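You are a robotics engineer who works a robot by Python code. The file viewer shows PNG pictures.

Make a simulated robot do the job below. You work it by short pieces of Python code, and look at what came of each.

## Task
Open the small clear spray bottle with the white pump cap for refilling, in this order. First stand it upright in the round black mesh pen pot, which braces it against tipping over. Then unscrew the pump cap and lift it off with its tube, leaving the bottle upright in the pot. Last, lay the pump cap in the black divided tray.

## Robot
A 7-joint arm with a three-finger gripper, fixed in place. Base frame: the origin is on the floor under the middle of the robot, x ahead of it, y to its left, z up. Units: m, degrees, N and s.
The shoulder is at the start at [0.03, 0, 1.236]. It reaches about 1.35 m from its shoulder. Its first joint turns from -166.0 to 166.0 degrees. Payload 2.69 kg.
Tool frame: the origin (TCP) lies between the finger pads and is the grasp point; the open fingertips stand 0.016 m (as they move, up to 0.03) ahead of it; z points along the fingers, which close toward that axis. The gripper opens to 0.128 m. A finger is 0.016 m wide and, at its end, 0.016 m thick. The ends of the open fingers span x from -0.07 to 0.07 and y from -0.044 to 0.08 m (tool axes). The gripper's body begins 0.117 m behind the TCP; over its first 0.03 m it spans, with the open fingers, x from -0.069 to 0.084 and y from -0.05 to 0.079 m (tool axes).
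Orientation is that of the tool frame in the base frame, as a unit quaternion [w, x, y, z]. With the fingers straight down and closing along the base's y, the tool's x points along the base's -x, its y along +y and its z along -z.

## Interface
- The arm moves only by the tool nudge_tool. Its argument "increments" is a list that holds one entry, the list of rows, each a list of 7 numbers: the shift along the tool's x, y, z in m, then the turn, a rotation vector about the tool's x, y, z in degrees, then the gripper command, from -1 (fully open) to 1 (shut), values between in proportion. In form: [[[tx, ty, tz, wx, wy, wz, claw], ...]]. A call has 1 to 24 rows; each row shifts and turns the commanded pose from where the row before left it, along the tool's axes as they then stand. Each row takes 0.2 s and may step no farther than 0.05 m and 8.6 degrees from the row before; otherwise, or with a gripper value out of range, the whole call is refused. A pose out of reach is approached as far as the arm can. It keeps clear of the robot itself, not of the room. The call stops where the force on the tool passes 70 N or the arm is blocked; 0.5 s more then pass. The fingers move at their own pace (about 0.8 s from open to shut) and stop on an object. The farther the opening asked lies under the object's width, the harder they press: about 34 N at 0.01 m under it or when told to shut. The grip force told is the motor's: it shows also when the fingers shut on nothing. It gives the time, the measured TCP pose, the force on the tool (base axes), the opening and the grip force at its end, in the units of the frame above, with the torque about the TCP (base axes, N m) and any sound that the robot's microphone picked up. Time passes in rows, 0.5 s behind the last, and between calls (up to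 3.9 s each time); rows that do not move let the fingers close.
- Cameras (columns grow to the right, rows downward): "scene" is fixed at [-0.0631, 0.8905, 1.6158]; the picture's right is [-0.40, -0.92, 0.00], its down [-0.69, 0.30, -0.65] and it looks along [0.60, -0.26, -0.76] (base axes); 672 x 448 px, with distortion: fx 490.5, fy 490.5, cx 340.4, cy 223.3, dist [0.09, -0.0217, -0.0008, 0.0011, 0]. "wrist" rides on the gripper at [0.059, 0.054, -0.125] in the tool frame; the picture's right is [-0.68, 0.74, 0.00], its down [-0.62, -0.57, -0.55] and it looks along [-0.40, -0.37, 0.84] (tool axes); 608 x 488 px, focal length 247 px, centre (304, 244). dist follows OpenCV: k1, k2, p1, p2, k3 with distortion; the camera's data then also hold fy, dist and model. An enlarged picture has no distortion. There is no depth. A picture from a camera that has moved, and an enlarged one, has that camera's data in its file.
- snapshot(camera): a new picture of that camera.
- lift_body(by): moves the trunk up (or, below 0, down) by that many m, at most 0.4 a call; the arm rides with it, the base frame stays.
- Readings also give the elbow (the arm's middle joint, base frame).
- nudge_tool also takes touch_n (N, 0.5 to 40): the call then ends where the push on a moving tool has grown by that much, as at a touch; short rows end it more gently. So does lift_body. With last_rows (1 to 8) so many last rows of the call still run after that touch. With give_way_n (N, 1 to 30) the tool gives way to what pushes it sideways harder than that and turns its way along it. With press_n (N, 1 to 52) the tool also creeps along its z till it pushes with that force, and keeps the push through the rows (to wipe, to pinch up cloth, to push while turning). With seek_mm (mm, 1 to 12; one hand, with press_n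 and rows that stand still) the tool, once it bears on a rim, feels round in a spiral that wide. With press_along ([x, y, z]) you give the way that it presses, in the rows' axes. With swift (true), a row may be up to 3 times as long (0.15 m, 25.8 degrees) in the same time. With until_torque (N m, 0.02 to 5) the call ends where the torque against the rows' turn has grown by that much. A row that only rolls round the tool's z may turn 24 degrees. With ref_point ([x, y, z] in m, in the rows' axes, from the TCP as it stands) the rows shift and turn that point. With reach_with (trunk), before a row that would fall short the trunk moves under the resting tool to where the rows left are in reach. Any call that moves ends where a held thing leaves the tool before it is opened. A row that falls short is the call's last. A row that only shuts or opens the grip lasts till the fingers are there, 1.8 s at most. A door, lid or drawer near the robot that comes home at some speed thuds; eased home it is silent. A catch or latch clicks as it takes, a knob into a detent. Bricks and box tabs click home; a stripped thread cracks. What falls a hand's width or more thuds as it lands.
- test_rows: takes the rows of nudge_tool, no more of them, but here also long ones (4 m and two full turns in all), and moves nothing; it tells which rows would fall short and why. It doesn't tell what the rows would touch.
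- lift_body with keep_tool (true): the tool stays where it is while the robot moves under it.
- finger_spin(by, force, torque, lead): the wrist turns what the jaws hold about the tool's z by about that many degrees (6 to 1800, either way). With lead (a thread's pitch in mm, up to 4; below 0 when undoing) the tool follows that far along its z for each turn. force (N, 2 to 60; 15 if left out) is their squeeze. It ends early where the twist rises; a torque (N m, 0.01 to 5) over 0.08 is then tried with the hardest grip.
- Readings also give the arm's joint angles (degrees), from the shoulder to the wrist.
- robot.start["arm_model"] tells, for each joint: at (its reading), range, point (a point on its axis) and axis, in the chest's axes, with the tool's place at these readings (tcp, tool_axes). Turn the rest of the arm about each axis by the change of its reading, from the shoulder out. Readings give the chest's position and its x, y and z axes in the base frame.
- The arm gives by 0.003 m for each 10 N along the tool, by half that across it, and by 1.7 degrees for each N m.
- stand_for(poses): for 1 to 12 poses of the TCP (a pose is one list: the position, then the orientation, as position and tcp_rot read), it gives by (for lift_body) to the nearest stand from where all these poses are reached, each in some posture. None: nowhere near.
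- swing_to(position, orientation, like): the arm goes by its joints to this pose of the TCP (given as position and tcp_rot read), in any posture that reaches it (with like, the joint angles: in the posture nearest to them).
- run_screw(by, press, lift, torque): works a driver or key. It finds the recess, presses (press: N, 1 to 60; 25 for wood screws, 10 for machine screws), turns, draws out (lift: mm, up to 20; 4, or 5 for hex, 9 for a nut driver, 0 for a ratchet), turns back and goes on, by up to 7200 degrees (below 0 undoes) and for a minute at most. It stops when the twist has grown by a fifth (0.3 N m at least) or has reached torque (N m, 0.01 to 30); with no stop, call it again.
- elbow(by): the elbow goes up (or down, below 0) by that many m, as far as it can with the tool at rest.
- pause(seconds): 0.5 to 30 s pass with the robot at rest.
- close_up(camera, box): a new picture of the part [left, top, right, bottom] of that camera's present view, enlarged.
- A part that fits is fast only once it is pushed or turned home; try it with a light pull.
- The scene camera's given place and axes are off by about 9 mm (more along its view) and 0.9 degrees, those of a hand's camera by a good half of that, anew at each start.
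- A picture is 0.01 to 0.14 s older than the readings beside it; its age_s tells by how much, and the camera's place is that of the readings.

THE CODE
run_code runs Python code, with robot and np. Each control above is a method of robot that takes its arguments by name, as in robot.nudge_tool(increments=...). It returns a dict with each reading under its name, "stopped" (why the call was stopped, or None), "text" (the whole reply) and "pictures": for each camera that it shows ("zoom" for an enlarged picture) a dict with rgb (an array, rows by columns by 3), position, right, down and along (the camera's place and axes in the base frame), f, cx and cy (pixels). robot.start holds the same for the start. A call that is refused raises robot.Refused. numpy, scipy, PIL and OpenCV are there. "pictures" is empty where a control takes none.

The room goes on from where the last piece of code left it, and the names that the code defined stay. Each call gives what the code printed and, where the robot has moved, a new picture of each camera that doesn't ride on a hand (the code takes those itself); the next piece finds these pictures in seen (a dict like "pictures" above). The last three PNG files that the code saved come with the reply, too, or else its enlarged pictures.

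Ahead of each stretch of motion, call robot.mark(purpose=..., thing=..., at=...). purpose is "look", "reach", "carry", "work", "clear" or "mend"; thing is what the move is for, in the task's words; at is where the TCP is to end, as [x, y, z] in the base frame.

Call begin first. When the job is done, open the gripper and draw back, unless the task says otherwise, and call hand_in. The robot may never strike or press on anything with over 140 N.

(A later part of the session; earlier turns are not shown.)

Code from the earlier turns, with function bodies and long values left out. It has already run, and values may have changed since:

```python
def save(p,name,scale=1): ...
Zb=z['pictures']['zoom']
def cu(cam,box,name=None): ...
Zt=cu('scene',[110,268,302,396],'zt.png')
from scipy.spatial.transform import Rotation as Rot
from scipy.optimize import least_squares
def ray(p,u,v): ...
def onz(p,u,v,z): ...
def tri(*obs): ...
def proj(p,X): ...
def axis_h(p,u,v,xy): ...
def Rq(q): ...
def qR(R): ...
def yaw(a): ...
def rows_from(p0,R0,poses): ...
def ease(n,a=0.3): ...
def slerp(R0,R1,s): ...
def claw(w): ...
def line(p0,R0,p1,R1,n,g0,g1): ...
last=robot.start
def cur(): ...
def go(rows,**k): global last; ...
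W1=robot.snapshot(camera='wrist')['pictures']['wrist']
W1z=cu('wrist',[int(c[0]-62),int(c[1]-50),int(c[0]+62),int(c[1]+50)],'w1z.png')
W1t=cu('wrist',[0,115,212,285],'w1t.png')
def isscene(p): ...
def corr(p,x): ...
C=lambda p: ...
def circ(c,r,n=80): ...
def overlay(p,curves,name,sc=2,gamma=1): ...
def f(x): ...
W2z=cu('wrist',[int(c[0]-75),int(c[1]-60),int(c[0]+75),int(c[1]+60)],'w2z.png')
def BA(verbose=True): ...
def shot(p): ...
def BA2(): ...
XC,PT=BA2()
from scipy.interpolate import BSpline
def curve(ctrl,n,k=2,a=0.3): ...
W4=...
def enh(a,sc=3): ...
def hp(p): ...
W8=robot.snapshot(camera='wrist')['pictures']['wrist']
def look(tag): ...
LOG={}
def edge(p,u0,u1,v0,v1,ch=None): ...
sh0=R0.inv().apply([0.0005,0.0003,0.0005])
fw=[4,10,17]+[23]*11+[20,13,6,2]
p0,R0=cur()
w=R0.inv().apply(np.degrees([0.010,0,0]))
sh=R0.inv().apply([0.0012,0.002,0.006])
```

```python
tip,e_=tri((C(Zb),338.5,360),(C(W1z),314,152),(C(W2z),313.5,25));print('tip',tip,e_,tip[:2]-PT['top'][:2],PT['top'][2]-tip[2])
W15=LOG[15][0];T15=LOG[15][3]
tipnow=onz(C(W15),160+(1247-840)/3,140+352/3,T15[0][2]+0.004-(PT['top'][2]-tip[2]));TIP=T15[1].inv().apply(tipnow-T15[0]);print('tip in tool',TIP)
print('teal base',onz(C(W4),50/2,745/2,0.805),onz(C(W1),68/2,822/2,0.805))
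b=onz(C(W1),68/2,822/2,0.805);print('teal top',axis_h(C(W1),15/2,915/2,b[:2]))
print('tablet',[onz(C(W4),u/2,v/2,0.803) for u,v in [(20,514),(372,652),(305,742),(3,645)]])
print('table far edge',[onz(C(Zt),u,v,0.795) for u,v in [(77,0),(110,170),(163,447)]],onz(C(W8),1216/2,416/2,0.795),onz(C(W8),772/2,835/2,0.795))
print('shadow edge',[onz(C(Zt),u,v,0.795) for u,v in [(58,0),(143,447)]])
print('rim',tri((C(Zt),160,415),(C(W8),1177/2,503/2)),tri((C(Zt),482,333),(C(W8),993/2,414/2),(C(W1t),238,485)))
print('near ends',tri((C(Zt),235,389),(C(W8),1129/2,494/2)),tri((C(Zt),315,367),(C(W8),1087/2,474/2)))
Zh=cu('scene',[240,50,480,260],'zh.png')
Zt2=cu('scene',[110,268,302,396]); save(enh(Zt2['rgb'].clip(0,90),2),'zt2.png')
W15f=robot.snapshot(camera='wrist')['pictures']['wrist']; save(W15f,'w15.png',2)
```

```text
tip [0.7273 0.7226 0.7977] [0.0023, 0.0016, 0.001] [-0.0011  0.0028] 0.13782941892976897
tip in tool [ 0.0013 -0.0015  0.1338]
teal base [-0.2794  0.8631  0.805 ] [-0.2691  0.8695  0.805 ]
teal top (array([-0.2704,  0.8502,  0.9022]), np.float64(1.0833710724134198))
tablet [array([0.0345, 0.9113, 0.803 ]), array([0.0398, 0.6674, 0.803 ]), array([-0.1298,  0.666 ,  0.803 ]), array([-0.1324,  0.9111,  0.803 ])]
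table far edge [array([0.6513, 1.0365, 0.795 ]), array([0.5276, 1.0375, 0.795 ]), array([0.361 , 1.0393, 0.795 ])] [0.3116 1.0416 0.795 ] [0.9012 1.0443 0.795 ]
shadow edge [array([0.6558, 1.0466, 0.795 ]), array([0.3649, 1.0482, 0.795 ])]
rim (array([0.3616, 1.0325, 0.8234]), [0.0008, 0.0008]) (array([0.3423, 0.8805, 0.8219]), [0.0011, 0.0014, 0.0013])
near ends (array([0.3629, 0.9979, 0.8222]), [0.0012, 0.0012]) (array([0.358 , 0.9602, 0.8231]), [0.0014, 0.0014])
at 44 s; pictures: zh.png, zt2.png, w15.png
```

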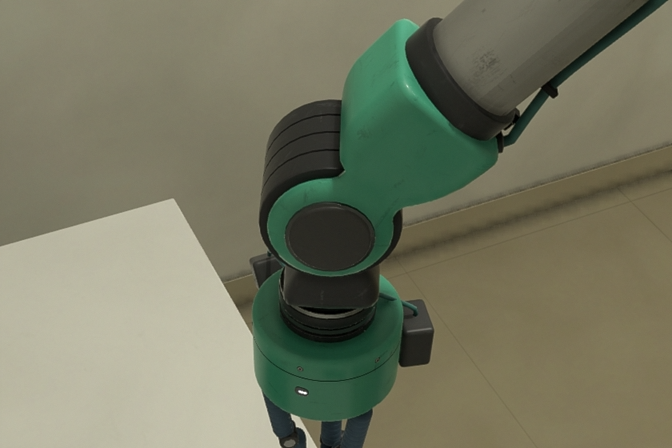

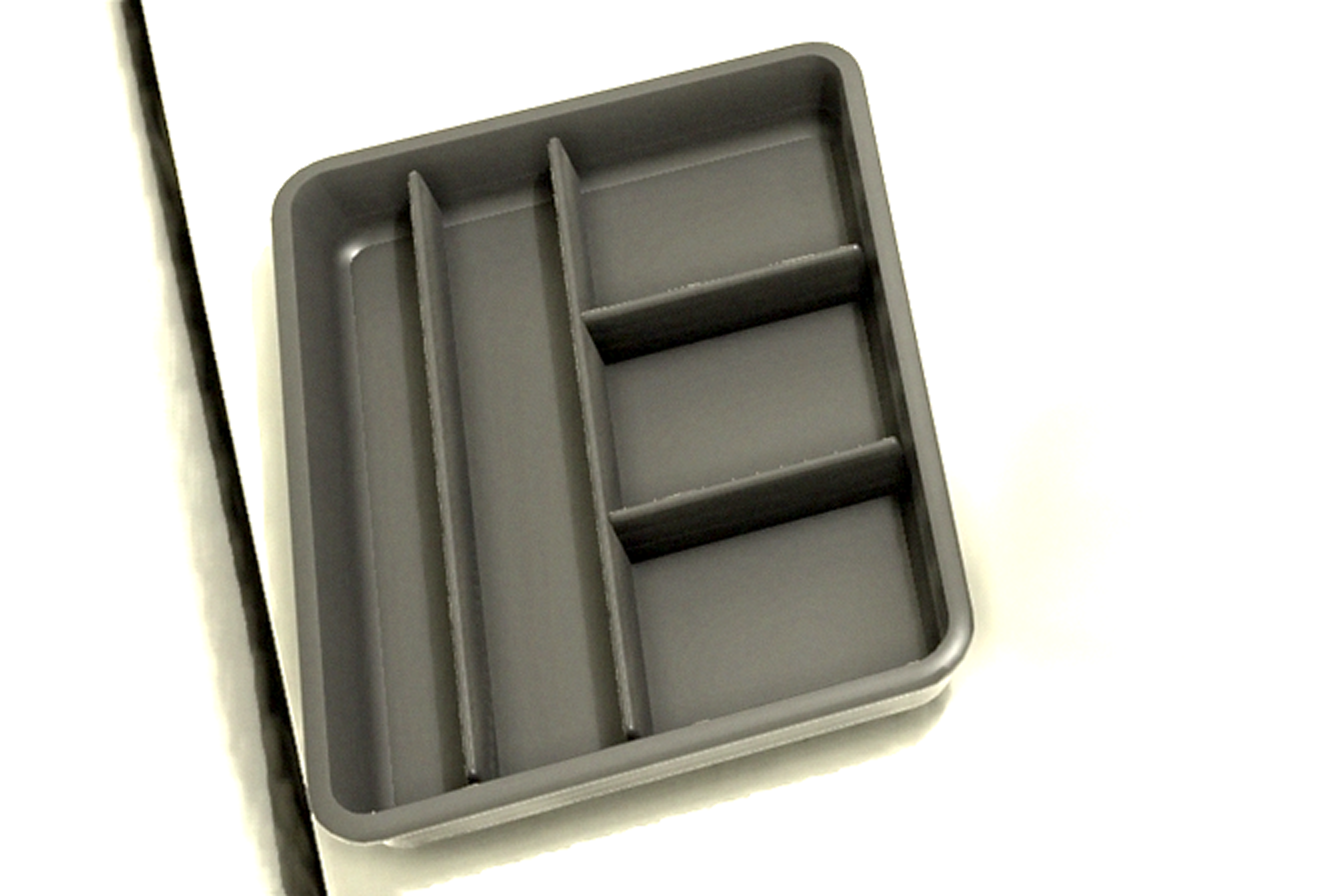

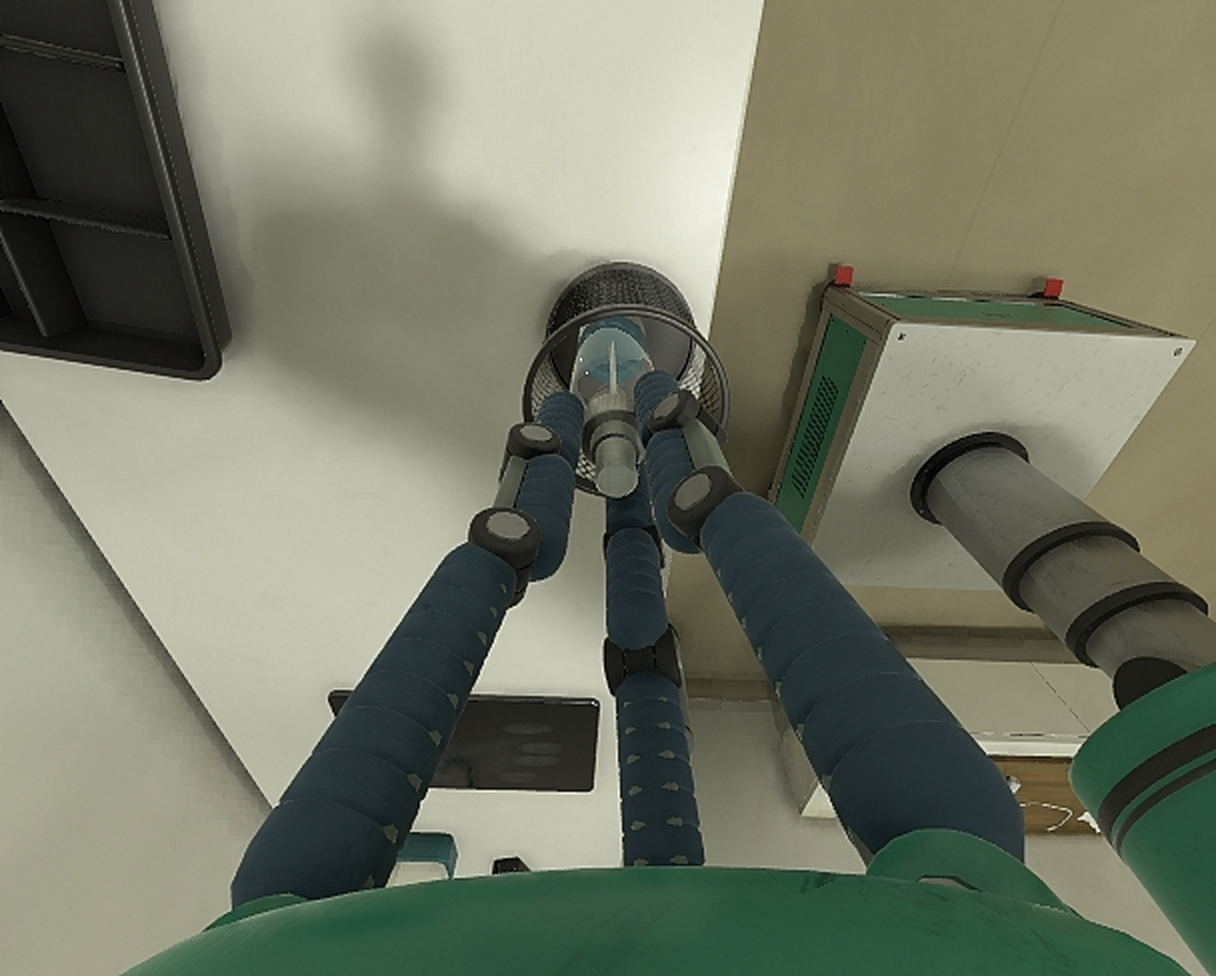

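```python
print('floor',axis_h(C(Zt),303,181,PT['c1a'][:2]+[-0.001,-0.001])[0],axis_h(C(Zt),316,281,PT['c2a'][:2]+[-0.001,-0.001])[0],onz(C(Zt),245,107,0.797))
TIP=np.array([0.0026,0.0021,0.134])
cen=np.array([0.449,0.968,0]);A=np.array([0.9925,-0.1222,0]);Nn=np.array([0.1222,0.9925,0])
def layR(pitch,head):
    t,h=np.radians([pitch,head]);z=np.array([np.cos(t)*np.cos(h),np.cos(t)*np.sin(h),-np.sin(t)]);up=np.array([np.sin(t)*np.cos(h),np.sin(t)*np.sin(h),np.cos(t)])
    return Rot.from_matrix(np.c_[up,np.cross(z,up),z])*Rot.from_euler('z',30,degrees=True)
RL=layR(25.5,1.5)
col=cen-0.028*A-0.0015*Nn+[0,0,0.8475]
PL=col-RL.apply([0,0,0.0275])
tp=PL+RL.apply(TIP);print('PL',PL,'tip',tp,(tp-cen)@A,(tp-cen)@Nn,'cam',PL+RL.apply([0.059,0.054,-0.125]),'wrist',PL+RL.apply([0,0,-0.28]))
AM=robot.start['arm_model']
def fk(q):
    R=Rot.identity();t=np.zeros(3);out=[]
    for i in range(7):
        ax=np.array(AM['axis'][i]);pt=np.array(AM['point'][i]);out.append((R.apply(pt)+t+[0.0005,-0.001,1.236],R.apply(ax)))
        Ri=Rot.from_rotvec(ax*np.radians(q[i]-AM['at'][i]));t=t+R.apply(pt-Ri.apply(pt));R=R*Ri
    return R.apply(AM['tcp'])+t+[0.0005,-0.001,1.236],R*Rot.from_matrix(np.array(AM['tool_axes']).T),out
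def ik(P,R,q0):
    return least_squares(lambda q:np.r_[(fk(q)[0]-P)*1000,(fk(q)[1].inv()*R).as_rotvec(degrees=True)*3,(q-q0)*0.01],q0).x
p0,R0=cur()
PH=PL+[0,0,0.04]
p00=np.array([p0[0],p0[1]+0.0005,p0[2]])
lift=np.cumsum([0.005,0.011,0.016,0.019,0.021,0.022,0.022])
poses=[(p00+[0,0,d],R0,1) for d in lift]
ps=poses[-1][0]
ctrl=np.array([ps,ps+[0,0,0.045],[0.375,0.80,1.10],PH+[-0.01,-0.02,0.09],PH]);m=len(ctrl)
t=np.r_[[0]*2,np.linspace(0,1,m-1),[1]*2];P=BSpline(t,ctrl,2)(np.linspace(0,1,2000));L=np.r_[0,np.cumsum(np.linalg.norm(np.diff(P,axis=0),axis=1))]
v=np.array([0.6,0.68,0.8,0.9,1,1,1,1,1,1,1,0.95,0.85,0.7,0.5,0.3,0.12]);e=np.cumsum(v)/v.sum()
wv=np.array([0.15,0.5,0.85,1,1,1,1,1,1,1,1,1,0.9,0.7,0.45,0.2,0.05]);er=np.cumsum(wv)/wv.sum()
poses+=[(np.array([np.interp(a*L[-1],L,P[:,i]) for i in range(3)]),slerp(R0,RL,b),1) for a,b in zip(e,er)]
rowsC=rows_from(p0,R0,poses);ra=np.array(rowsC);print(len(ra),np.linalg.norm(ra[:,:3],axis=1).max(),np.linalg.norm(ra[:,3:6],axis=1).max())
q=np.array(last['joint angles'],float)
for Pq,Rr,_ in poses:
    q=ik(Pq,Rr,q);o=fk(q)[2];w6,a6=o[5]
    print(Pq,'tip',Pq+Rr.apply(TIP),np.round(q),'ymax %.3f'%(w6[1]+0.045*abs(a6[1])+0.043*np.sqrt(1-a6[1]**2)))
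print(robot.test_rows(increments=[rowsC])['text'])
```

```text
floor [0.4759 0.9431 0.7988] [0.4152 0.9505 0.7989] [0.5365 0.9619 0.797 ]
PL [0.3962 0.9693 0.8593] tip [0.5177 0.9693 0.8027] 0.06803813082268456 0.009732312595803802 cam [0.2958 0.8904 0.9349] wrist [0.1436 0.9627 0.9799]
24 0.031135793825902817 7.449948242791752
[0.3688 0.6738 0.9496] tip [0.3718 0.6743 0.8156] [ -63.   27.   32.   80.    0.   41. -163.] ymax 0.732
[0.3688 0.6738 0.9606] tip [0.3718 0.6743 0.8266] [ -63.   27.   32.   80.    0.   42. -163.] ymax 0.732
[0.3688 0.6738 0.9766] tip [0.3718 0.6743 0.8426] [ -63.   26.   31.   80.    0.   43. -163.] ymax 0.732
[0.3688 0.6738 0.9956] tip [0.3718 0.6743 0.8616] [ -63.   25.   31.   80.    0.   44. -163.] ymax 0.732
[0.3688 0.6738 1.0166] tip [0.3718 0.6743 0.8826] [ -63.   23.   30.   81.    0.   46. -163.] ymax 0.732
[0.3688 0.6738 1.0386] tip [0.3718 0.6743 0.9046] [ -63.   22.   29.   81.    0.   48. -163.] ymax 0.732
[0.3688 0.6738 1.0606] tip [0.3718 0.6743 0.9266] [ -63.   21.   28.   81.    0.   49. -163.] ymax 0.732
[0.369  0.6772 1.0788] tip [0.3734 0.6788 0.9449] [ -64.   20.   28.   81.   -0.   50. -161.] ymax 0.733
[0.3696 0.6909 1.0945] tip [0.3792 0.6962 0.9609] [ -64.   20.   27.   81.   -2.   49. -157.] ymax 0.738
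[0.3708 0.7144 1.102 ] tip [0.3892 0.7253 0.9697] [ -66.   20.   28.   80.   -6.   46. -149.] ymax 0.748
[0.3722 0.7424 1.1025] tip [0.4015 0.7587 0.9727] [ -68.   20.   28.   78.  -11.   43. -137.] ymax 0.760
[0.3738 0.773  1.0972] tip [0.4142 0.7937 0.971 ] [ -70.   21.   29.   76.  -19.   40. -125.] ymax 0.777
[0.3756 0.8024 1.0871] tip [0.427  0.8262 0.9656] [ -72.   23.   31.   73.  -27.   39. -111.] ymax 0.794
[0.3774 0.8303 1.0735] tip [0.4398 0.8559 0.9576] [-74.  25.  33.  69. -37.  39. -97.] ymax 0.822
[0.3793 0.8568 1.0572] tip [0.4523 0.8829 0.9479] [-76.  28.  35.  64. -45.  40. -83.] ymax 0.852
[0.3812 0.882  1.039 ] tip [0.4643 0.9073 0.9369] [-78.  31.  37.  59. -53.  43. -71.] ymax 0.881
[0.3833 0.9051 1.0183] tip [0.4758 0.9283 0.9241] [-79.  36.  38.  54. -59.  47. -60.] ymax 0.910
[0.3858 0.9255 0.995 ] tip [0.4868 0.9452 0.9091] [-80.  41.  38.  48. -64.  51. -51.] ymax 0.938
[0.3884 0.9419 0.9705] tip [0.497  0.9569 0.8933] [-82.  48.  37.  42. -68.  57. -44.] ymax 0.964
[0.391  0.9538 0.947 ] tip [0.5054 0.9636 0.8778] [-82.  54.  35.  37. -70.  62. -38.] ymax 0.987
[0.3932 0.9616 0.9268] tip [0.5114 0.9668 0.8639] [-83.  60.  33.  32. -71.  66. -34.] ymax 1.004
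[0.3948 0.9662 0.912 ] tip [0.5152 0.9681 0.8531] [-83.  64.  31.  29. -72.  68. -32.] ymax 1.015
[0.3958 0.9685 0.903 ] tip [0.5171 0.9689 0.8459] [-83.  66.  30.  28. -72.  69. -31.] ymax 1.021
[0.3962 0.9693 0.8993] tip [0.5177 0.9693 0.8427] [-83.  67.  29.  27. -72.  70. -31.] ymax 1.022
would fall short: row 19, 20, 21, 22, 23 (row 19: the arm would meet the robot's body; short by 0.021 m and 5.0 degrees; no clear posture reaches the last pose from here; it does with the tool turned by [3.0, 13.0, 7.0] degrees about the base axes; with reach_with the robot looks for a place from which the rows are in reach)
at 44 s; pictures: scene
```

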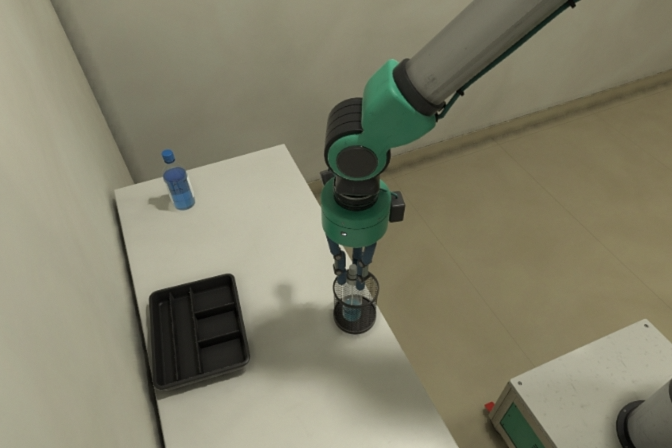

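```python
def test(poses):
    return robot.test_rows(increments=[rows_from(*cur(),poses)])['text']
print(robot.stand_for(poses=[[*map(float,PL),*map(float,qR(RL))]])['text'])
for pitch,head in [(25.5,1.5),(30,1.5),(35,1.5),(40,1.5),(45,1.5),(25.5,8),(25.5,20)]:
    R=layR(pitch,head);Pq=tp-R.apply(TIP)
    print(pitch,head,Pq,test([(ps,R0,1),(Pq+[0,-0.05,0.12],R,1),(Pq+[0,0,0.04],R,1),(Pq,R,1)]))
for roll in (120,-120,60):
    R=RL*Rot.from_euler('z',roll,degrees=True)
    print('roll',roll,test([(ps,R0,1),(ps+[0,0.1,0],R0*Rot.from_euler('z',90,degrees=True),1),(PL+[0,-0.05,0.12],R,1),(PL,R,1)]))
for pitch,head in [(25.5,168),(32,168),(40,168)]:
    R=layR(pitch,head)*Rot.from_euler('z',-120,degrees=True);Pq=cen-0.068*A+[0,0,0.803]-R.apply(TIP)
    print(pitch,head,Pq,Pq+R.apply([0.059,0.054,-0.125]),test([(ps,R0,1),(Pq+[0,-0.05,0.12],R,1),(Pq+[0,0,0.04],R,1),(Pq,R,1)]))
```

```text
by: None
25.5 1.5 [0.3962 0.9693 0.8593] would fall short: row 2, 3, 4 (row 2: the arm would meet the robot's body; short by 0.045 m and 16.0 degrees; no clear posture reaches the last pose from here; it does with the tool turned by [3.0, 13.0, 7.0] degrees about the base axes; with reach_with the robot looks for a place from which the rows are in reach)
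30 1.5 [0.401  0.9694 0.8687] would fall short: row 2, 3, 4 (row 2: the arm would meet the robot's body; short by 0.026 m and 9.0 degrees; no clear posture reaches the last pose from here; it does with the tool turned by [3.0, 13.0, 6.0] degrees about the base axes; with reach_with the robot looks for a place from which the rows are in reach)
35 1.5 [0.4072 0.9696 0.8786] every row is in reach
40 1.5 [0.4142 0.9698 0.8879] every row is in reach
45 1.5 [0.4221 0.97   0.8966] every row is in reach
25.5 8 [0.397  0.9555 0.8593] would fall short: row 2, 3, 4 (row 2: the arm would meet the robot's body; short by 0.03 m and 11.0 degrees; no clear posture reaches the last pose from here; it does with the tool turned by [-4.0, 14.0, -4.0] degrees about the base axes; with reach_with the robot looks for a place from which the rows are in reach)
25.5 20 [0.4025 0.9307 0.8593] every row is in reach
roll 120 would fall short: row 3, 4 (row 3: the arm would meet the robot's body; short by 0.031 m and 22.0 degrees; no clear posture reaches the last pose from here; it does with the tool turned by [1.0, 15.0, 4.0] degrees about the base axes; with reach_with the robot looks for a place from which the rows are in reach)
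roll -120 would fall short: row 3, 4 (row 3: the arm would meet the robot's body; short by 0.05 m and 43.0 degrees; no clear posture reaches the last pose from here; it does with the tool turned by [8.0, 21.0, 19.0] degrees about the base axes; with reach_with the robot looks for a place from which the rows are in reach)
roll 60 would fall short: row 3, 4 (row 3: the arm would meet the robot's body; short by 0.033 m and 15.0 degrees; no clear posture reaches the last pose from here; it does with the tool turned by [8.0, 21.0, 19.0] degrees about the base axes; with reach_with the robot looks for a place from which the rows are in reach)
25.5 168 [0.5012 0.9535 0.8588] [0.5766 0.8772 0.9613] would fall short: row 2, 3, 4 (row 2: joint 6 at its end (1 is at the shoulder); short by 0.124 m and 67.0 degrees; no clear posture reaches the last pose from here; with reach_with the robot looks for a place from which the rows are in reach)
32 168 [0.4943 0.955  0.8722] [0.5577 0.8812 0.9843] would fall short: row 2, 3, 4 (row 2: joint 6 at its end (1 is at the shoulder); short by 0.102 m and 57.0 degrees; no clear posture reaches the last pose from here; with reach_with the robot looks for a place from which the rows are in reach)
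40 168 [0.4838 0.9572 0.8875] [0.5312 0.8868 1.0092] would fall short: row 2, 3, 4 (row 2: joint 6 at its end (1 is at the shoulder); short by 0.073 m and 41.0 degrees; no clear posture reaches the last pose from here; with reach_with the robot looks for a place from which the rows are in reach)
at 44 s; pictures: scene
```

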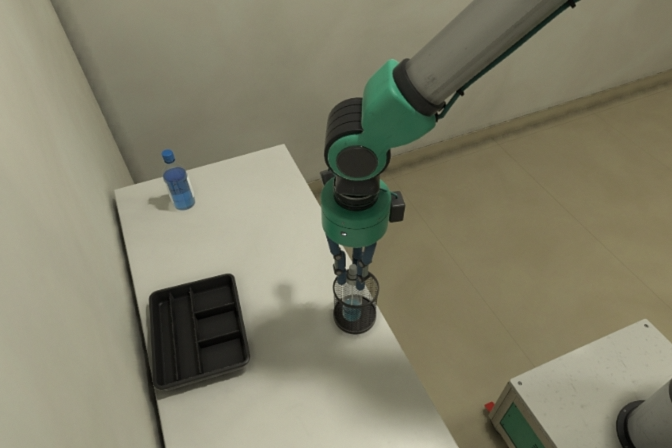

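```python
tp=cen+0.078*A+0.0095*Nn+[0,0,0.802]
for pitch in (27,28,29,30,31,32,33):
    R=layR(pitch,1.5);Pq=tp-R.apply(TIP);w6=Pq+R.apply([0,0,-0.28]);c=Pq+R.apply([0,0,0.0275])
    print(pitch,Pq,'az %.1f'%np.degrees(np.arctan2(w6[1],w6[0]-0.03)),'collar lat %.4f z %.4f'%((c-cen)@Nn,c[2]),test([(ps,R0,1),(Pq+[0,-0.05,0.12],R,1),(Pq+[0,0,0.04],R,1),(Pq,R,1),(Pq+[0,-0.01,0.1],R,1)])[:110])
```

```text
27 [0.4076 0.9679 0.8618] az 82.4 collar lat -0.0016 z 0.8493 would fall short: row 2, 3, 4, 5 (row 2: the arm would meet the robot's body; short by 0.029 m and 11.0 degree
28 [0.4087 0.9679 0.8638] az 82.2 collar lat -0.0014 z 0.8509 would fall short: row 2, 3, 4, 5 (row 2: the arm would meet the robot's body; short by 0.024 m and 9.0 degrees
29 [0.4098 0.9679 0.8659] az 82.0 collar lat -0.0013 z 0.8526 would fall short: row 2, 3, 4, 5 (row 2: the arm would meet the robot's body; short by 0.019 m and 7.0 degrees
30 [0.4109 0.968  0.868 ] az 81.8 collar lat -0.0012 z 0.8542 would fall short: row 2, 3, 4, 5 (row 2: the arm would meet the robot's body; short by 0.014 m and 5.0 degrees
31 [0.4121 0.968  0.87  ] az 81.6 collar lat -0.0010 z 0.8558 every row is in reach
32 [0.4133 0.968  0.872 ] az 81.4 collar lat -0.0009 z 0.8574 every row is in reach
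33 [0.4145 0.9681 0.874 ] az 81.2 collar lat -0.0007 z 0.8590 every row is in reach
at 44 s; pictures: scene
```

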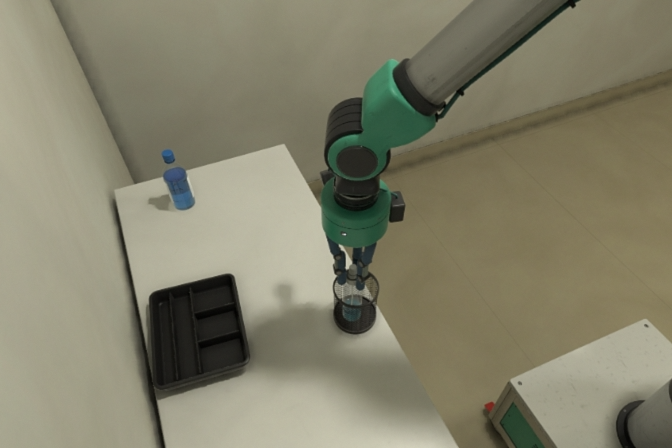

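```python
import re
for pitch,dy,dz in [(33,0,0),(33,0,0.04),(33,0,0.12),(33,-0.05,0.12),(33,-0.1,0.15),(26,0,0),(45,-0.05,0.1)]:
    R=layR(pitch,1.5);Pq=tp-R.apply(TIP)+[0,dy,dz]
    t=test([(ps,R0,1),(Pq+[0.08,0,0],R,1),(Pq+[-0.1,0,0],R,1)])
    m=re.search(r'short by ([\d.]+) m',t)
    if m:
        w6=Pq+[-0.1+float(m.group(1)),0,0]+R.apply([0,0,-0.28])
        print(pitch,dy,dz,'margin %.3f'%(0.1-float(m.group(1))),w6,'az %.2f'%np.degrees(np.arctan2(w6[1],w6[0]-0.03)),t[:120])
    else: print(pitch,dy,dz,t)
```

```text
33 0 0 margin -0.007 [0.1867 0.9619 1.0265] az 80.74 would fall short: row 3 (row 3: the arm would meet the robot's body; short by 0.107 m and 0.0 degrees; no clear posture 
33 0 0.04 margin -0.007 [0.1867 0.9619 1.0665] az 80.74 would fall short: row 3 (row 3: the arm would meet the robot's body; short by 0.107 m and 0.0 degrees; no clear posture 
33 0 0.12 margin -0.007 [0.1867 0.9619 1.1465] az 80.74 would fall short: row 3 (row 3: the arm would meet the robot's body; short by 0.107 m and 0.0 degrees; no clear posture 
33 -0.05 0.12 margin 0.001 [0.1787 0.9119 1.1465] az 80.74 would fall short: row 3 (row 3: the arm would meet the robot's body; short by 0.099 m and 0.0 degrees; no clear posture 
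33 -0.1 0.15 margin 0.008 [0.1717 0.8619 1.1765] az 80.66 would fall short: row 3 (row 3: the arm would meet the robot's body; short by 0.092 m and 0.0 degrees; no clear posture 
26 0 0 margin -0.033 [0.188  0.9613 0.9824] az 80.67 would fall short: row 3 (row 3: the arm would meet the robot's body; short by 0.133 m and 0.0 degrees; no clear posture 
45 -0.05 0.1 margin 0.055 [0.179  0.9133 1.1939] az 80.73 would fall short: row 3 (row 3: the arm would meet the robot's body; short by 0.045 m and 0.0 degrees; no clear posture
at 44 s; pictures: scene
```

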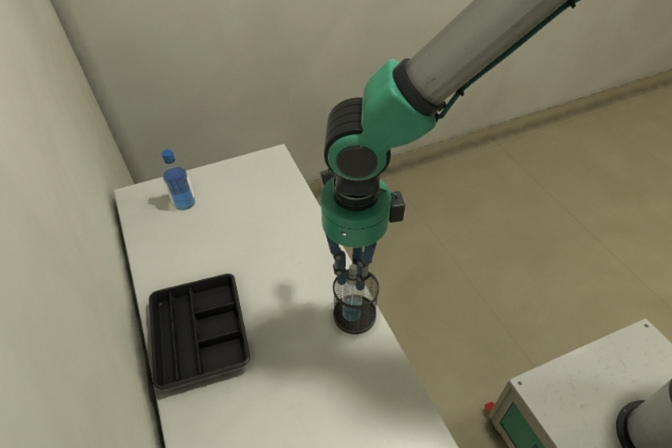

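```python
RL=layR(36,1.5);tp=cen+0.077*A+0.0095*Nn+[0,0,0.802];PL=tp-RL.apply(TIP);PH=PL+[0,0,0.035]
poses=[(p00+[0,0,d],R0,1) for d in lift]
ctrl=np.array([ps,ps+[0,0,0.045],[0.392,0.80,1.10],PH+[0.0,-0.02,0.09],PH]);m=len(ctrl)
t=np.r_[[0]*2,np.linspace(0,1,m-1),[1]*2];P=BSpline(t,ctrl,2)(np.linspace(0,1,2000));L=np.r_[0,np.cumsum(np.linalg.norm(np.diff(P,axis=0),axis=1))]
poses+=[(np.array([np.interp(a*L[-1],L,P[:,i]) for i in range(3)]),slerp(R0,RL,b),1) for a,b in zip(e,er)]
rowsC=rows_from(p0,R0,poses);ra=np.array(rowsC);print(PL,len(ra),np.linalg.norm(ra[:,:3],axis=1).max(),np.linalg.norm(ra[:,3:6],axis=1).max())
az=[]
for Pq,Rr,_ in poses:
    w6=Pq+Rr.apply([0,0,-0.28]);az.append(np.degrees(np.arctan2(w6[1],w6[0]-0.03)))
print(np.round(az,1))
t=robot.test_rows(increments=[rowsC])['text'];print(t)
if 'every row' in t and max(az)<80.7:
    robot.mark(purpose='carry',thing='white pump cap',at=list(map(float,PL)))
    go(rowsC)
    W16=robot.snapshot(camera='wrist')['pictures']['wrist'];T16=cur()
    W16z=cu('wrist',[209,110,409,270],'w16z.png')
    Z16=cu('scene',[90,265,315,415],'z16.png')
    Z16p=cu('scene',[300,258,412,333],'z16p.png')
```

```text
[0.4174 0.9683 0.8798] 24 0.030590415285123386 7.002225224516855
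[63.2 63.2 63.2 63.2 63.2 63.2 63.2 63.4 64.1 65.3 66.8 68.3 69.9 71.5
 73.1 74.5 75.9 77.2 78.3 79.2 79.9 80.3 80.5 80.5]
every row is in reach
time: 48.8
position: [0.4169, 0.9707, 0.9166]
tcp_rot: [-0.126, 0.863, -0.216, 0.438]
force: [0.2, 0.4, -0.1]
moment: [0.0, 0.0, -0.02]
width: 0.0235
gripper_force: 33.9
joint angles: [-80.6, 63.6, 26.1, 33.0, -63.0, 63.3, -37.6]
elbow: [0.1132, 0.5167, 1.3155]
joints allow a turn about the tool's z of: [220.0, -130.0]
trunk travel left (down, up): [-0.183, 0.167]
chest position: [0.0001, 0.0013, 1.236]
chest axes: [[1.0, 0.0003, 0.0], [-0.0003, 1.0, -0.0005], [0.0, 0.0005, 1.0]]
at 49 s; pictures: scene, w16z.png, z16.png, z16p.png
```

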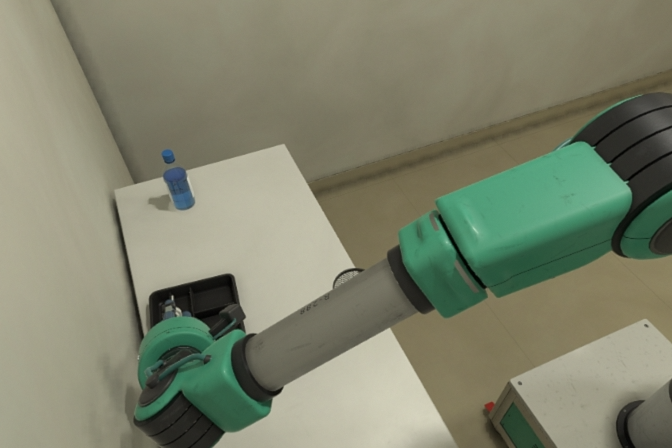

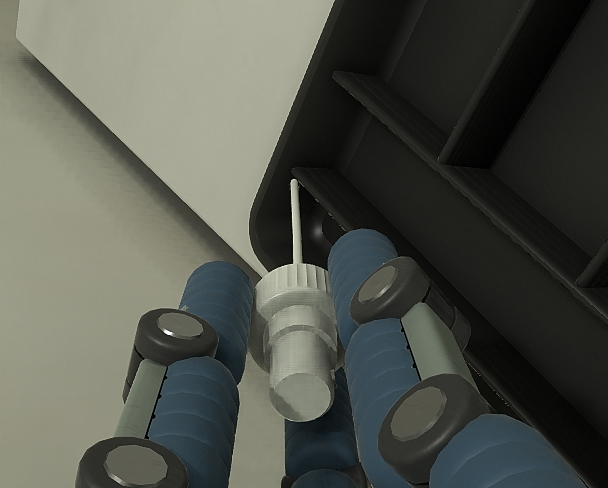

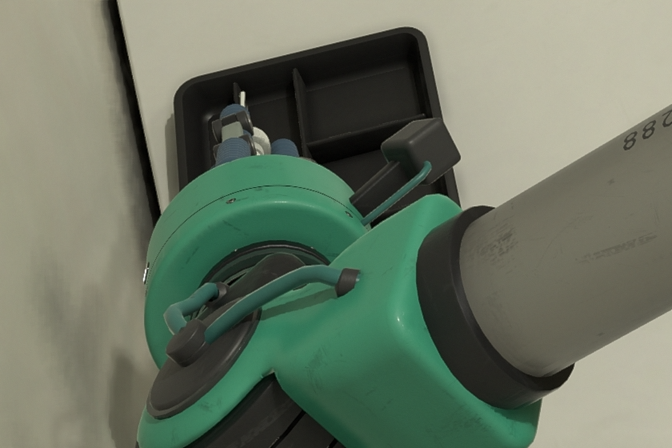

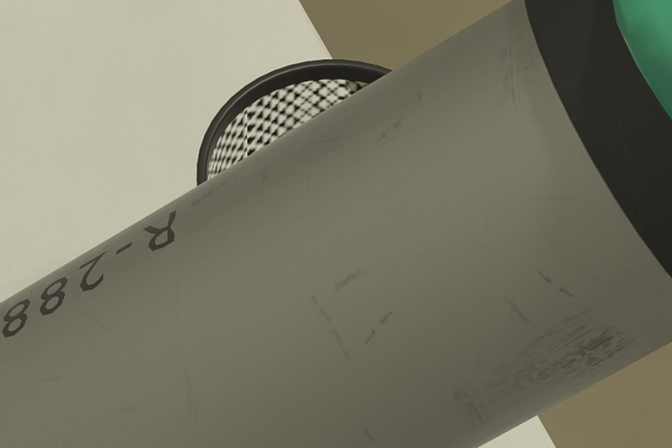

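```python
def sn(X): return np.array([(X-cen)@A,(X-cen)@Nn,X[2]])
Z16z=cu('scene',[135,272,247,347],'z16z.png')
print('model tip',sn(T16[0]+T16[1].apply(TIP)),'collar',sn(T16[0]+T16[1].apply([0,0,0.0275])),(RL.inv()*T16[1]).as_rotvec(degrees=True))
X,er_=tri((C(Z16),242.5,93),(C(W16z),294,182));print('tip',sn(X),er_)
X,er_=tri((C(Zt),207,87),(C(W16z),294,169));print('d1far',sn(X),er_,sn(PT['d1far']))
X,er_=tri((C(Zt),277,70),(C(W16z),334,73));print('d2far',sn(X),er_,sn(PT['d2far']))
X,er_=tri((C(Zt),294,158),(C(W16z),441,160));print('c1a',sn(X),er_,sn(PT['c1a']))
overlay(Z16z,[[T16[0]+T16[1].apply(TIP)],T16[0]+T16[1].apply(circ([0,0,0.021],0.012))],'o1.png')
```

```text
model tip [0.0764 0.0128 0.8393] collar [-0.0101  0.0023  0.9005] [ 0.4755  0.0174 -0.1905]
tip [0.062  0.0088 0.8489] [0.0015, 0.0015]
d1far [0.0842 0.0164 0.8302] [0.0017, 0.0017] [0.089  0.0187 0.8212]
d2far [ 0.0783 -0.0218  0.8373] [0.0011, 0.0011] [ 0.0894 -0.0188  0.8211]
c1a [ 0.0214 -0.0247  0.8382] [0.0019, 0.0019] [ 0.0308 -0.0213  0.8209]
at 49 s; pictures: z16z.png, o1.png
```

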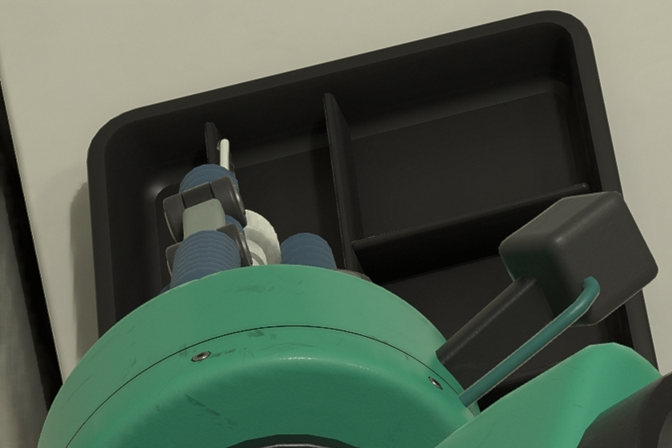

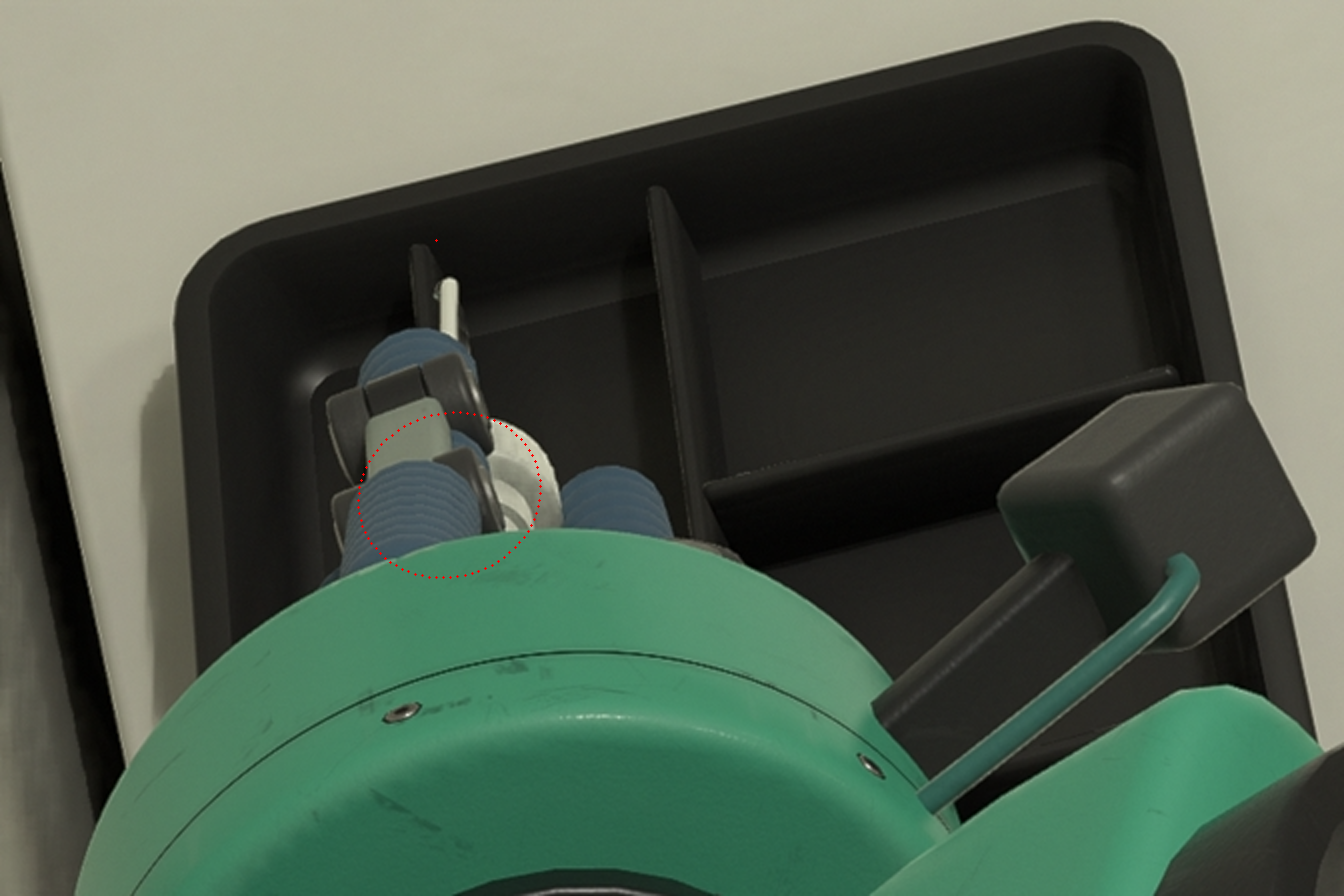

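```python
p0,R0=cur()
robot.mark(purpose='carry',thing='white pump cap',at=[0.419,0.969,0.866])
dz=[0.005]*5+[0.003]+[0.002]*11
rows=[[*map(float,R0.inv().apply([0.0004,-0.00025,-d] if i<5 else [0,0,-d])),0,0,0,1] for i,d in enumerate(dz)]
go(rows,touch_n=2)
T17=cur()
W17z=cu('wrist',[209,110,409,270],'w17z.png')
Z17z=cu('scene',[135,272,247,347],'z17z.png')
print('model tip',sn(T17[0]+T17[1].apply(TIP)),'collar',sn(T17[0]+T17[1].apply([0,0,0.0275])))
```

```text
time: 52.0
position: [0.4188, 0.9684, 0.8758]
tcp_rot: [-0.126, 0.864, -0.215, 0.438]
force: [-0.4, -0.2, 1.5]
moment: [0.01, -0.06, 0.0]
width: 0.0235
gripper_force: 33.8
joint angles: [-80.4, 67.0, 25.5, 31.4, -63.6, 62.5, -36.4]
elbow: [0.1176, 0.5189, 1.2869]
joints allow a turn about the tool's z of: [210.0, -140.0]
trunk travel left (down, up): [-0.183, 0.167]
chest position: [0.0001, 0.001, 1.236]
chest axes: [[1.0, 0.0003, 0.0], [-0.0003, 1.0, -0.0003], [0.0, 0.0003, 1.0]]
stopped in row 14: the force on the tool changed by as much as was asked; the commanded pose now lies on the row's line, as far along as the tool got
model tip [0.0785 0.0109 0.7984] collar [-0.008   0.0002  0.8597]
at 52 s; pictures: scene, w17z.png, z17z.png
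```

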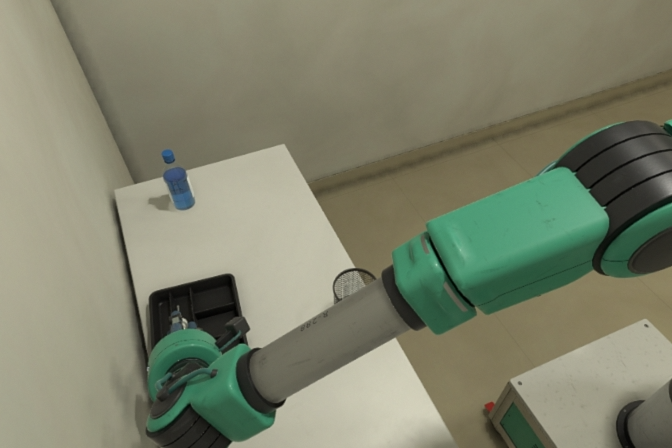

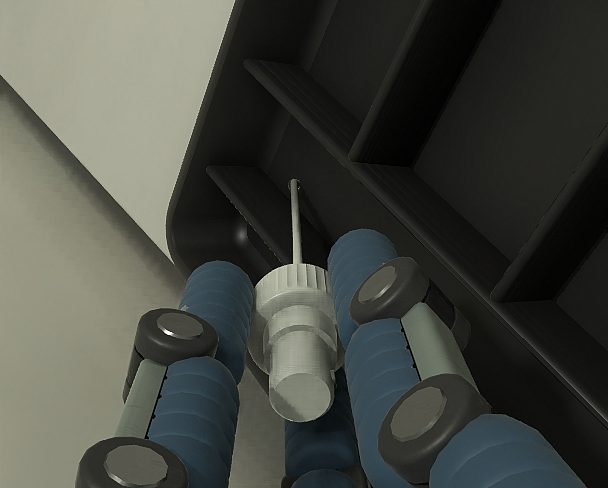

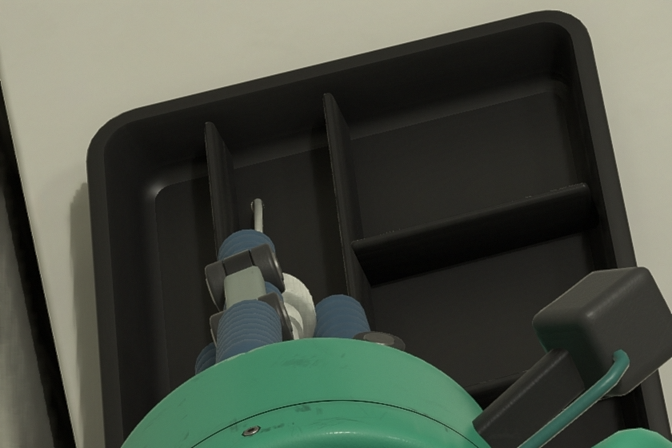

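```python
p0,R0=cur()
print(sn(onz(C(Z17z),257,201,0.800)))
robot.mark(purpose='carry',thing='white pump cap',at=[0.4193,0.968,0.8638])
g=claw(0.0272)
dn=[*map(float,R0.inv().apply([0.0002,-0.0001,-0.003])),0,0,0,g]
go([[0,0,0,0,0,0,g]]+[dn]*4+[[0,0,0,0,0,0,claw(0.0315)],[0,0,0,0,0,0,claw(0.038)]],touch_n=4)
T18=cur()
W18z=cu('wrist',[209,110,429,286],'w18z.png')
Z18z=cu('scene',[135,272,247,347],'z18z.png')
```

```text
[0.0703 0.0107 0.8   ]
time: 54.2
position: [0.4182, 0.9676, 0.8643]
tcp_rot: [-0.123, 0.863, -0.219, 0.439]
force: [0.1, 0.7, -1.1]
mean force: [0.18, 0.23, 0.37]
moment: [0.02, -0.02, -0.01]
width: 0.038
gripper_force: 0.0
joint angles: [-80.4, 68.8, 24.8, 30.4, -63.4, 63.0, -36.2]
elbow: [0.1193, 0.5222, 1.2724]
joints allow a turn about the tool's z of: [210.0, -140.0]
trunk travel left (down, up): [-0.183, 0.167]
chest position: [0.0001, 0.001, 1.236]
chest axes: [[1.0, 0.0003, 0.0], [-0.0003, 1.0, -0.0002], [0.0, 0.0002, 1.0]]
at 54 s; pictures: scene, w18z.png, z18z.png
```

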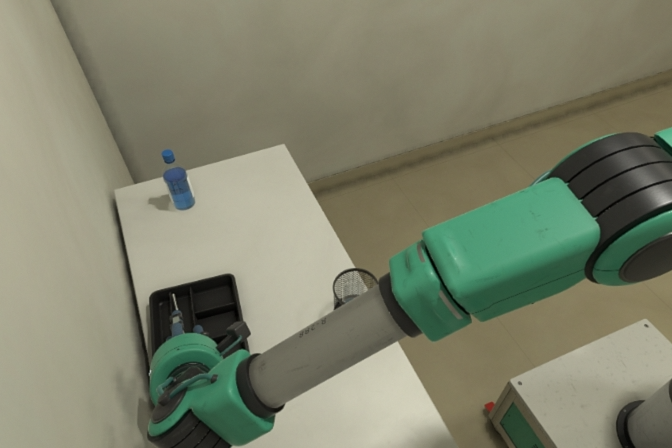

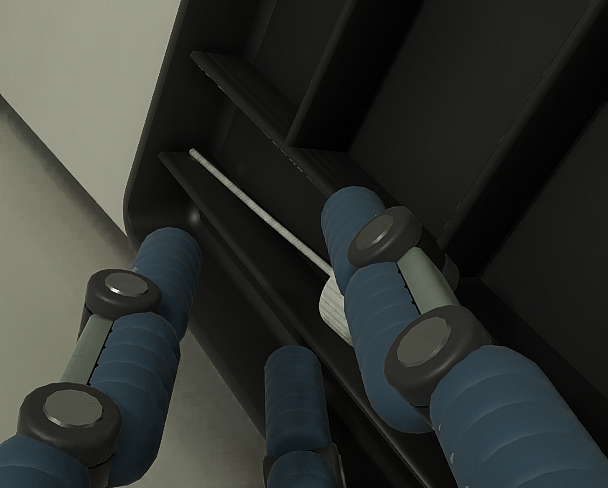

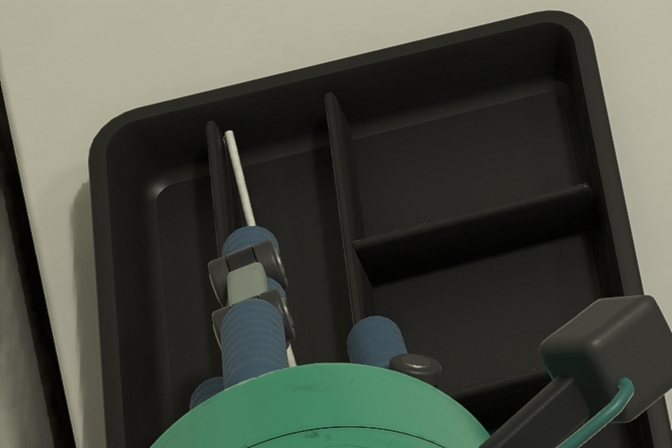

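```python
p0,R0=cur()
PE=[0.45,0.85,1.05];RE=layR(68,1.5)
path,e=curve([p0,p0+[0.001,-0.004,0.09],PE],11,a=0.35)
g0=claw(0.038)
poses=[(q,slerp(R0,RE,np.clip((s-0.08)/0.92,0,1)),g0+(-1-g0)*np.clip((s-0.2)/0.6,0,1)) for q,s in zip(path,e)]
rows=rows_from(p0,R0,poses)
t=robot.test_rows(increments=[rows])['text'];print(t)
if 'every row' in t:
    robot.mark(purpose='clear',thing='white pump cap',at=PE)
    go(rows)
    Z19t=cu('scene',[110,268,302,396],'z19t.png')
    Z19p=cu('scene',[300,258,412,333],'z19p.png')
    W19=robot.snapshot(camera='wrist')['pictures']['wrist']
    c=proj(W19,[0.46,0.96,0.81])[0];print(c)
    W19z=cu('wrist',[int(c[0]-85),int(c[1]-68),int(c[0]+85),int(c[1]+68)],'w19z.png')
```

```text
every row is in reach
time: 57.7
position: [0.452, 0.8506, 1.0493]
tcp_rot: [-0.053, 0.953, -0.238, 0.18]
force: [-0.4, -1.2, 0.0]
moment: [-0.01, -0.03, -0.01]
width: 0.1275
gripper_force: 0.0
joint angles: [-69.4, 38.7, 26.4, 55.0, -25.0, 53.8, -68.6]
elbow: [0.183, 0.4159, 1.525]
joints allow a turn about the tool's z of: [240.0, -100.0]
trunk travel left (down, up): [-0.183, 0.167]
chest position: [0.0001, 0.0011, 1.2359]
chest axes: [[1.0, 0.0003, 0.0], [-0.0003, 1.0, -0.0004], [0.0, 0.0004, 1.0]]
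[329.1304 232.5908]
at 58 s; pictures: scene, z19t.png, z19p.png, w19z.png
```

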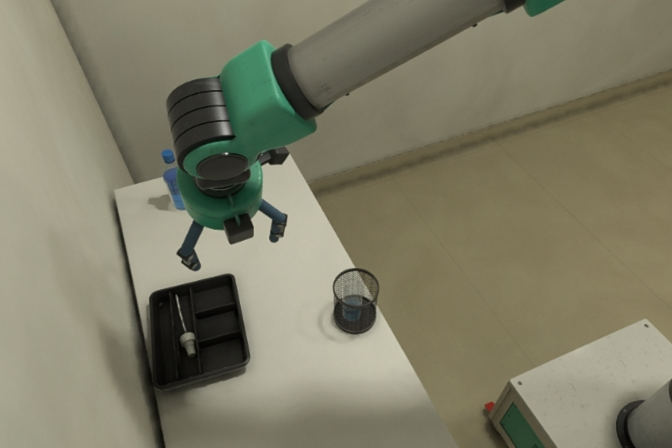

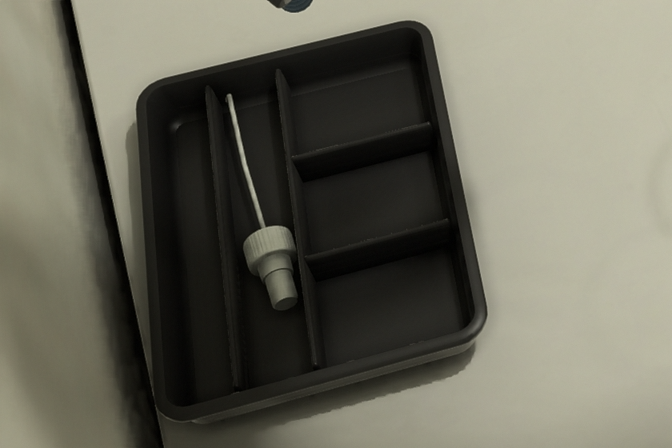

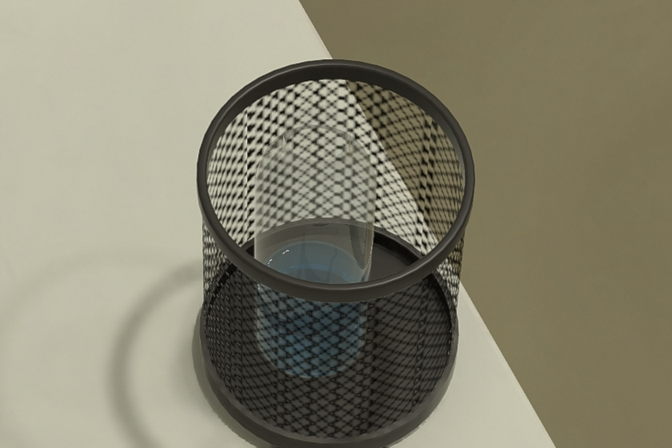

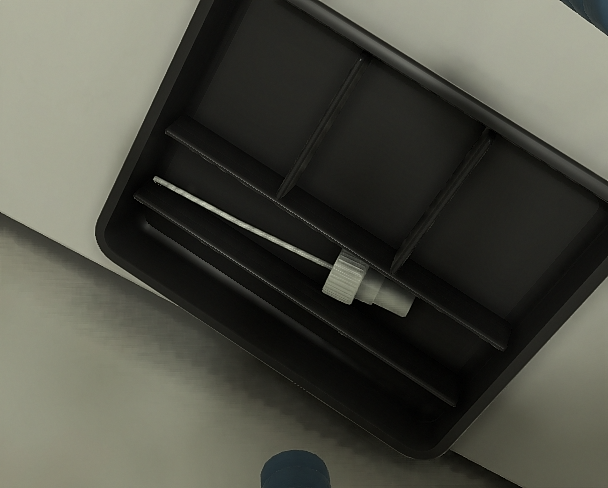

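```python
for n,a,b in [('tip',(230,96),(155,180)),('collar',(270,250),(346,277)),('head',(286,302),(410,304)),('d1far',(207,87),(135,196))]:
    X,er_=tri((C(Z19t),*a),(C(W19z),*b));print(n,sn(X),er_)
```

```text
tip [0.0874 0.0103 0.8124] [0.0014, 0.0014]
collar [-0.0133 -0.0015  0.8113] [0.0013, 0.0013]
head [-0.0442 -0.0065  0.8094] [0.0008, 0.0008]
d1far [0.0913 0.0201 0.8196] [0.0009, 0.0009]
at 58 s; pictures: none, as the robot has not moved
```

Request:
hand_in()

```text
Handed in.
```

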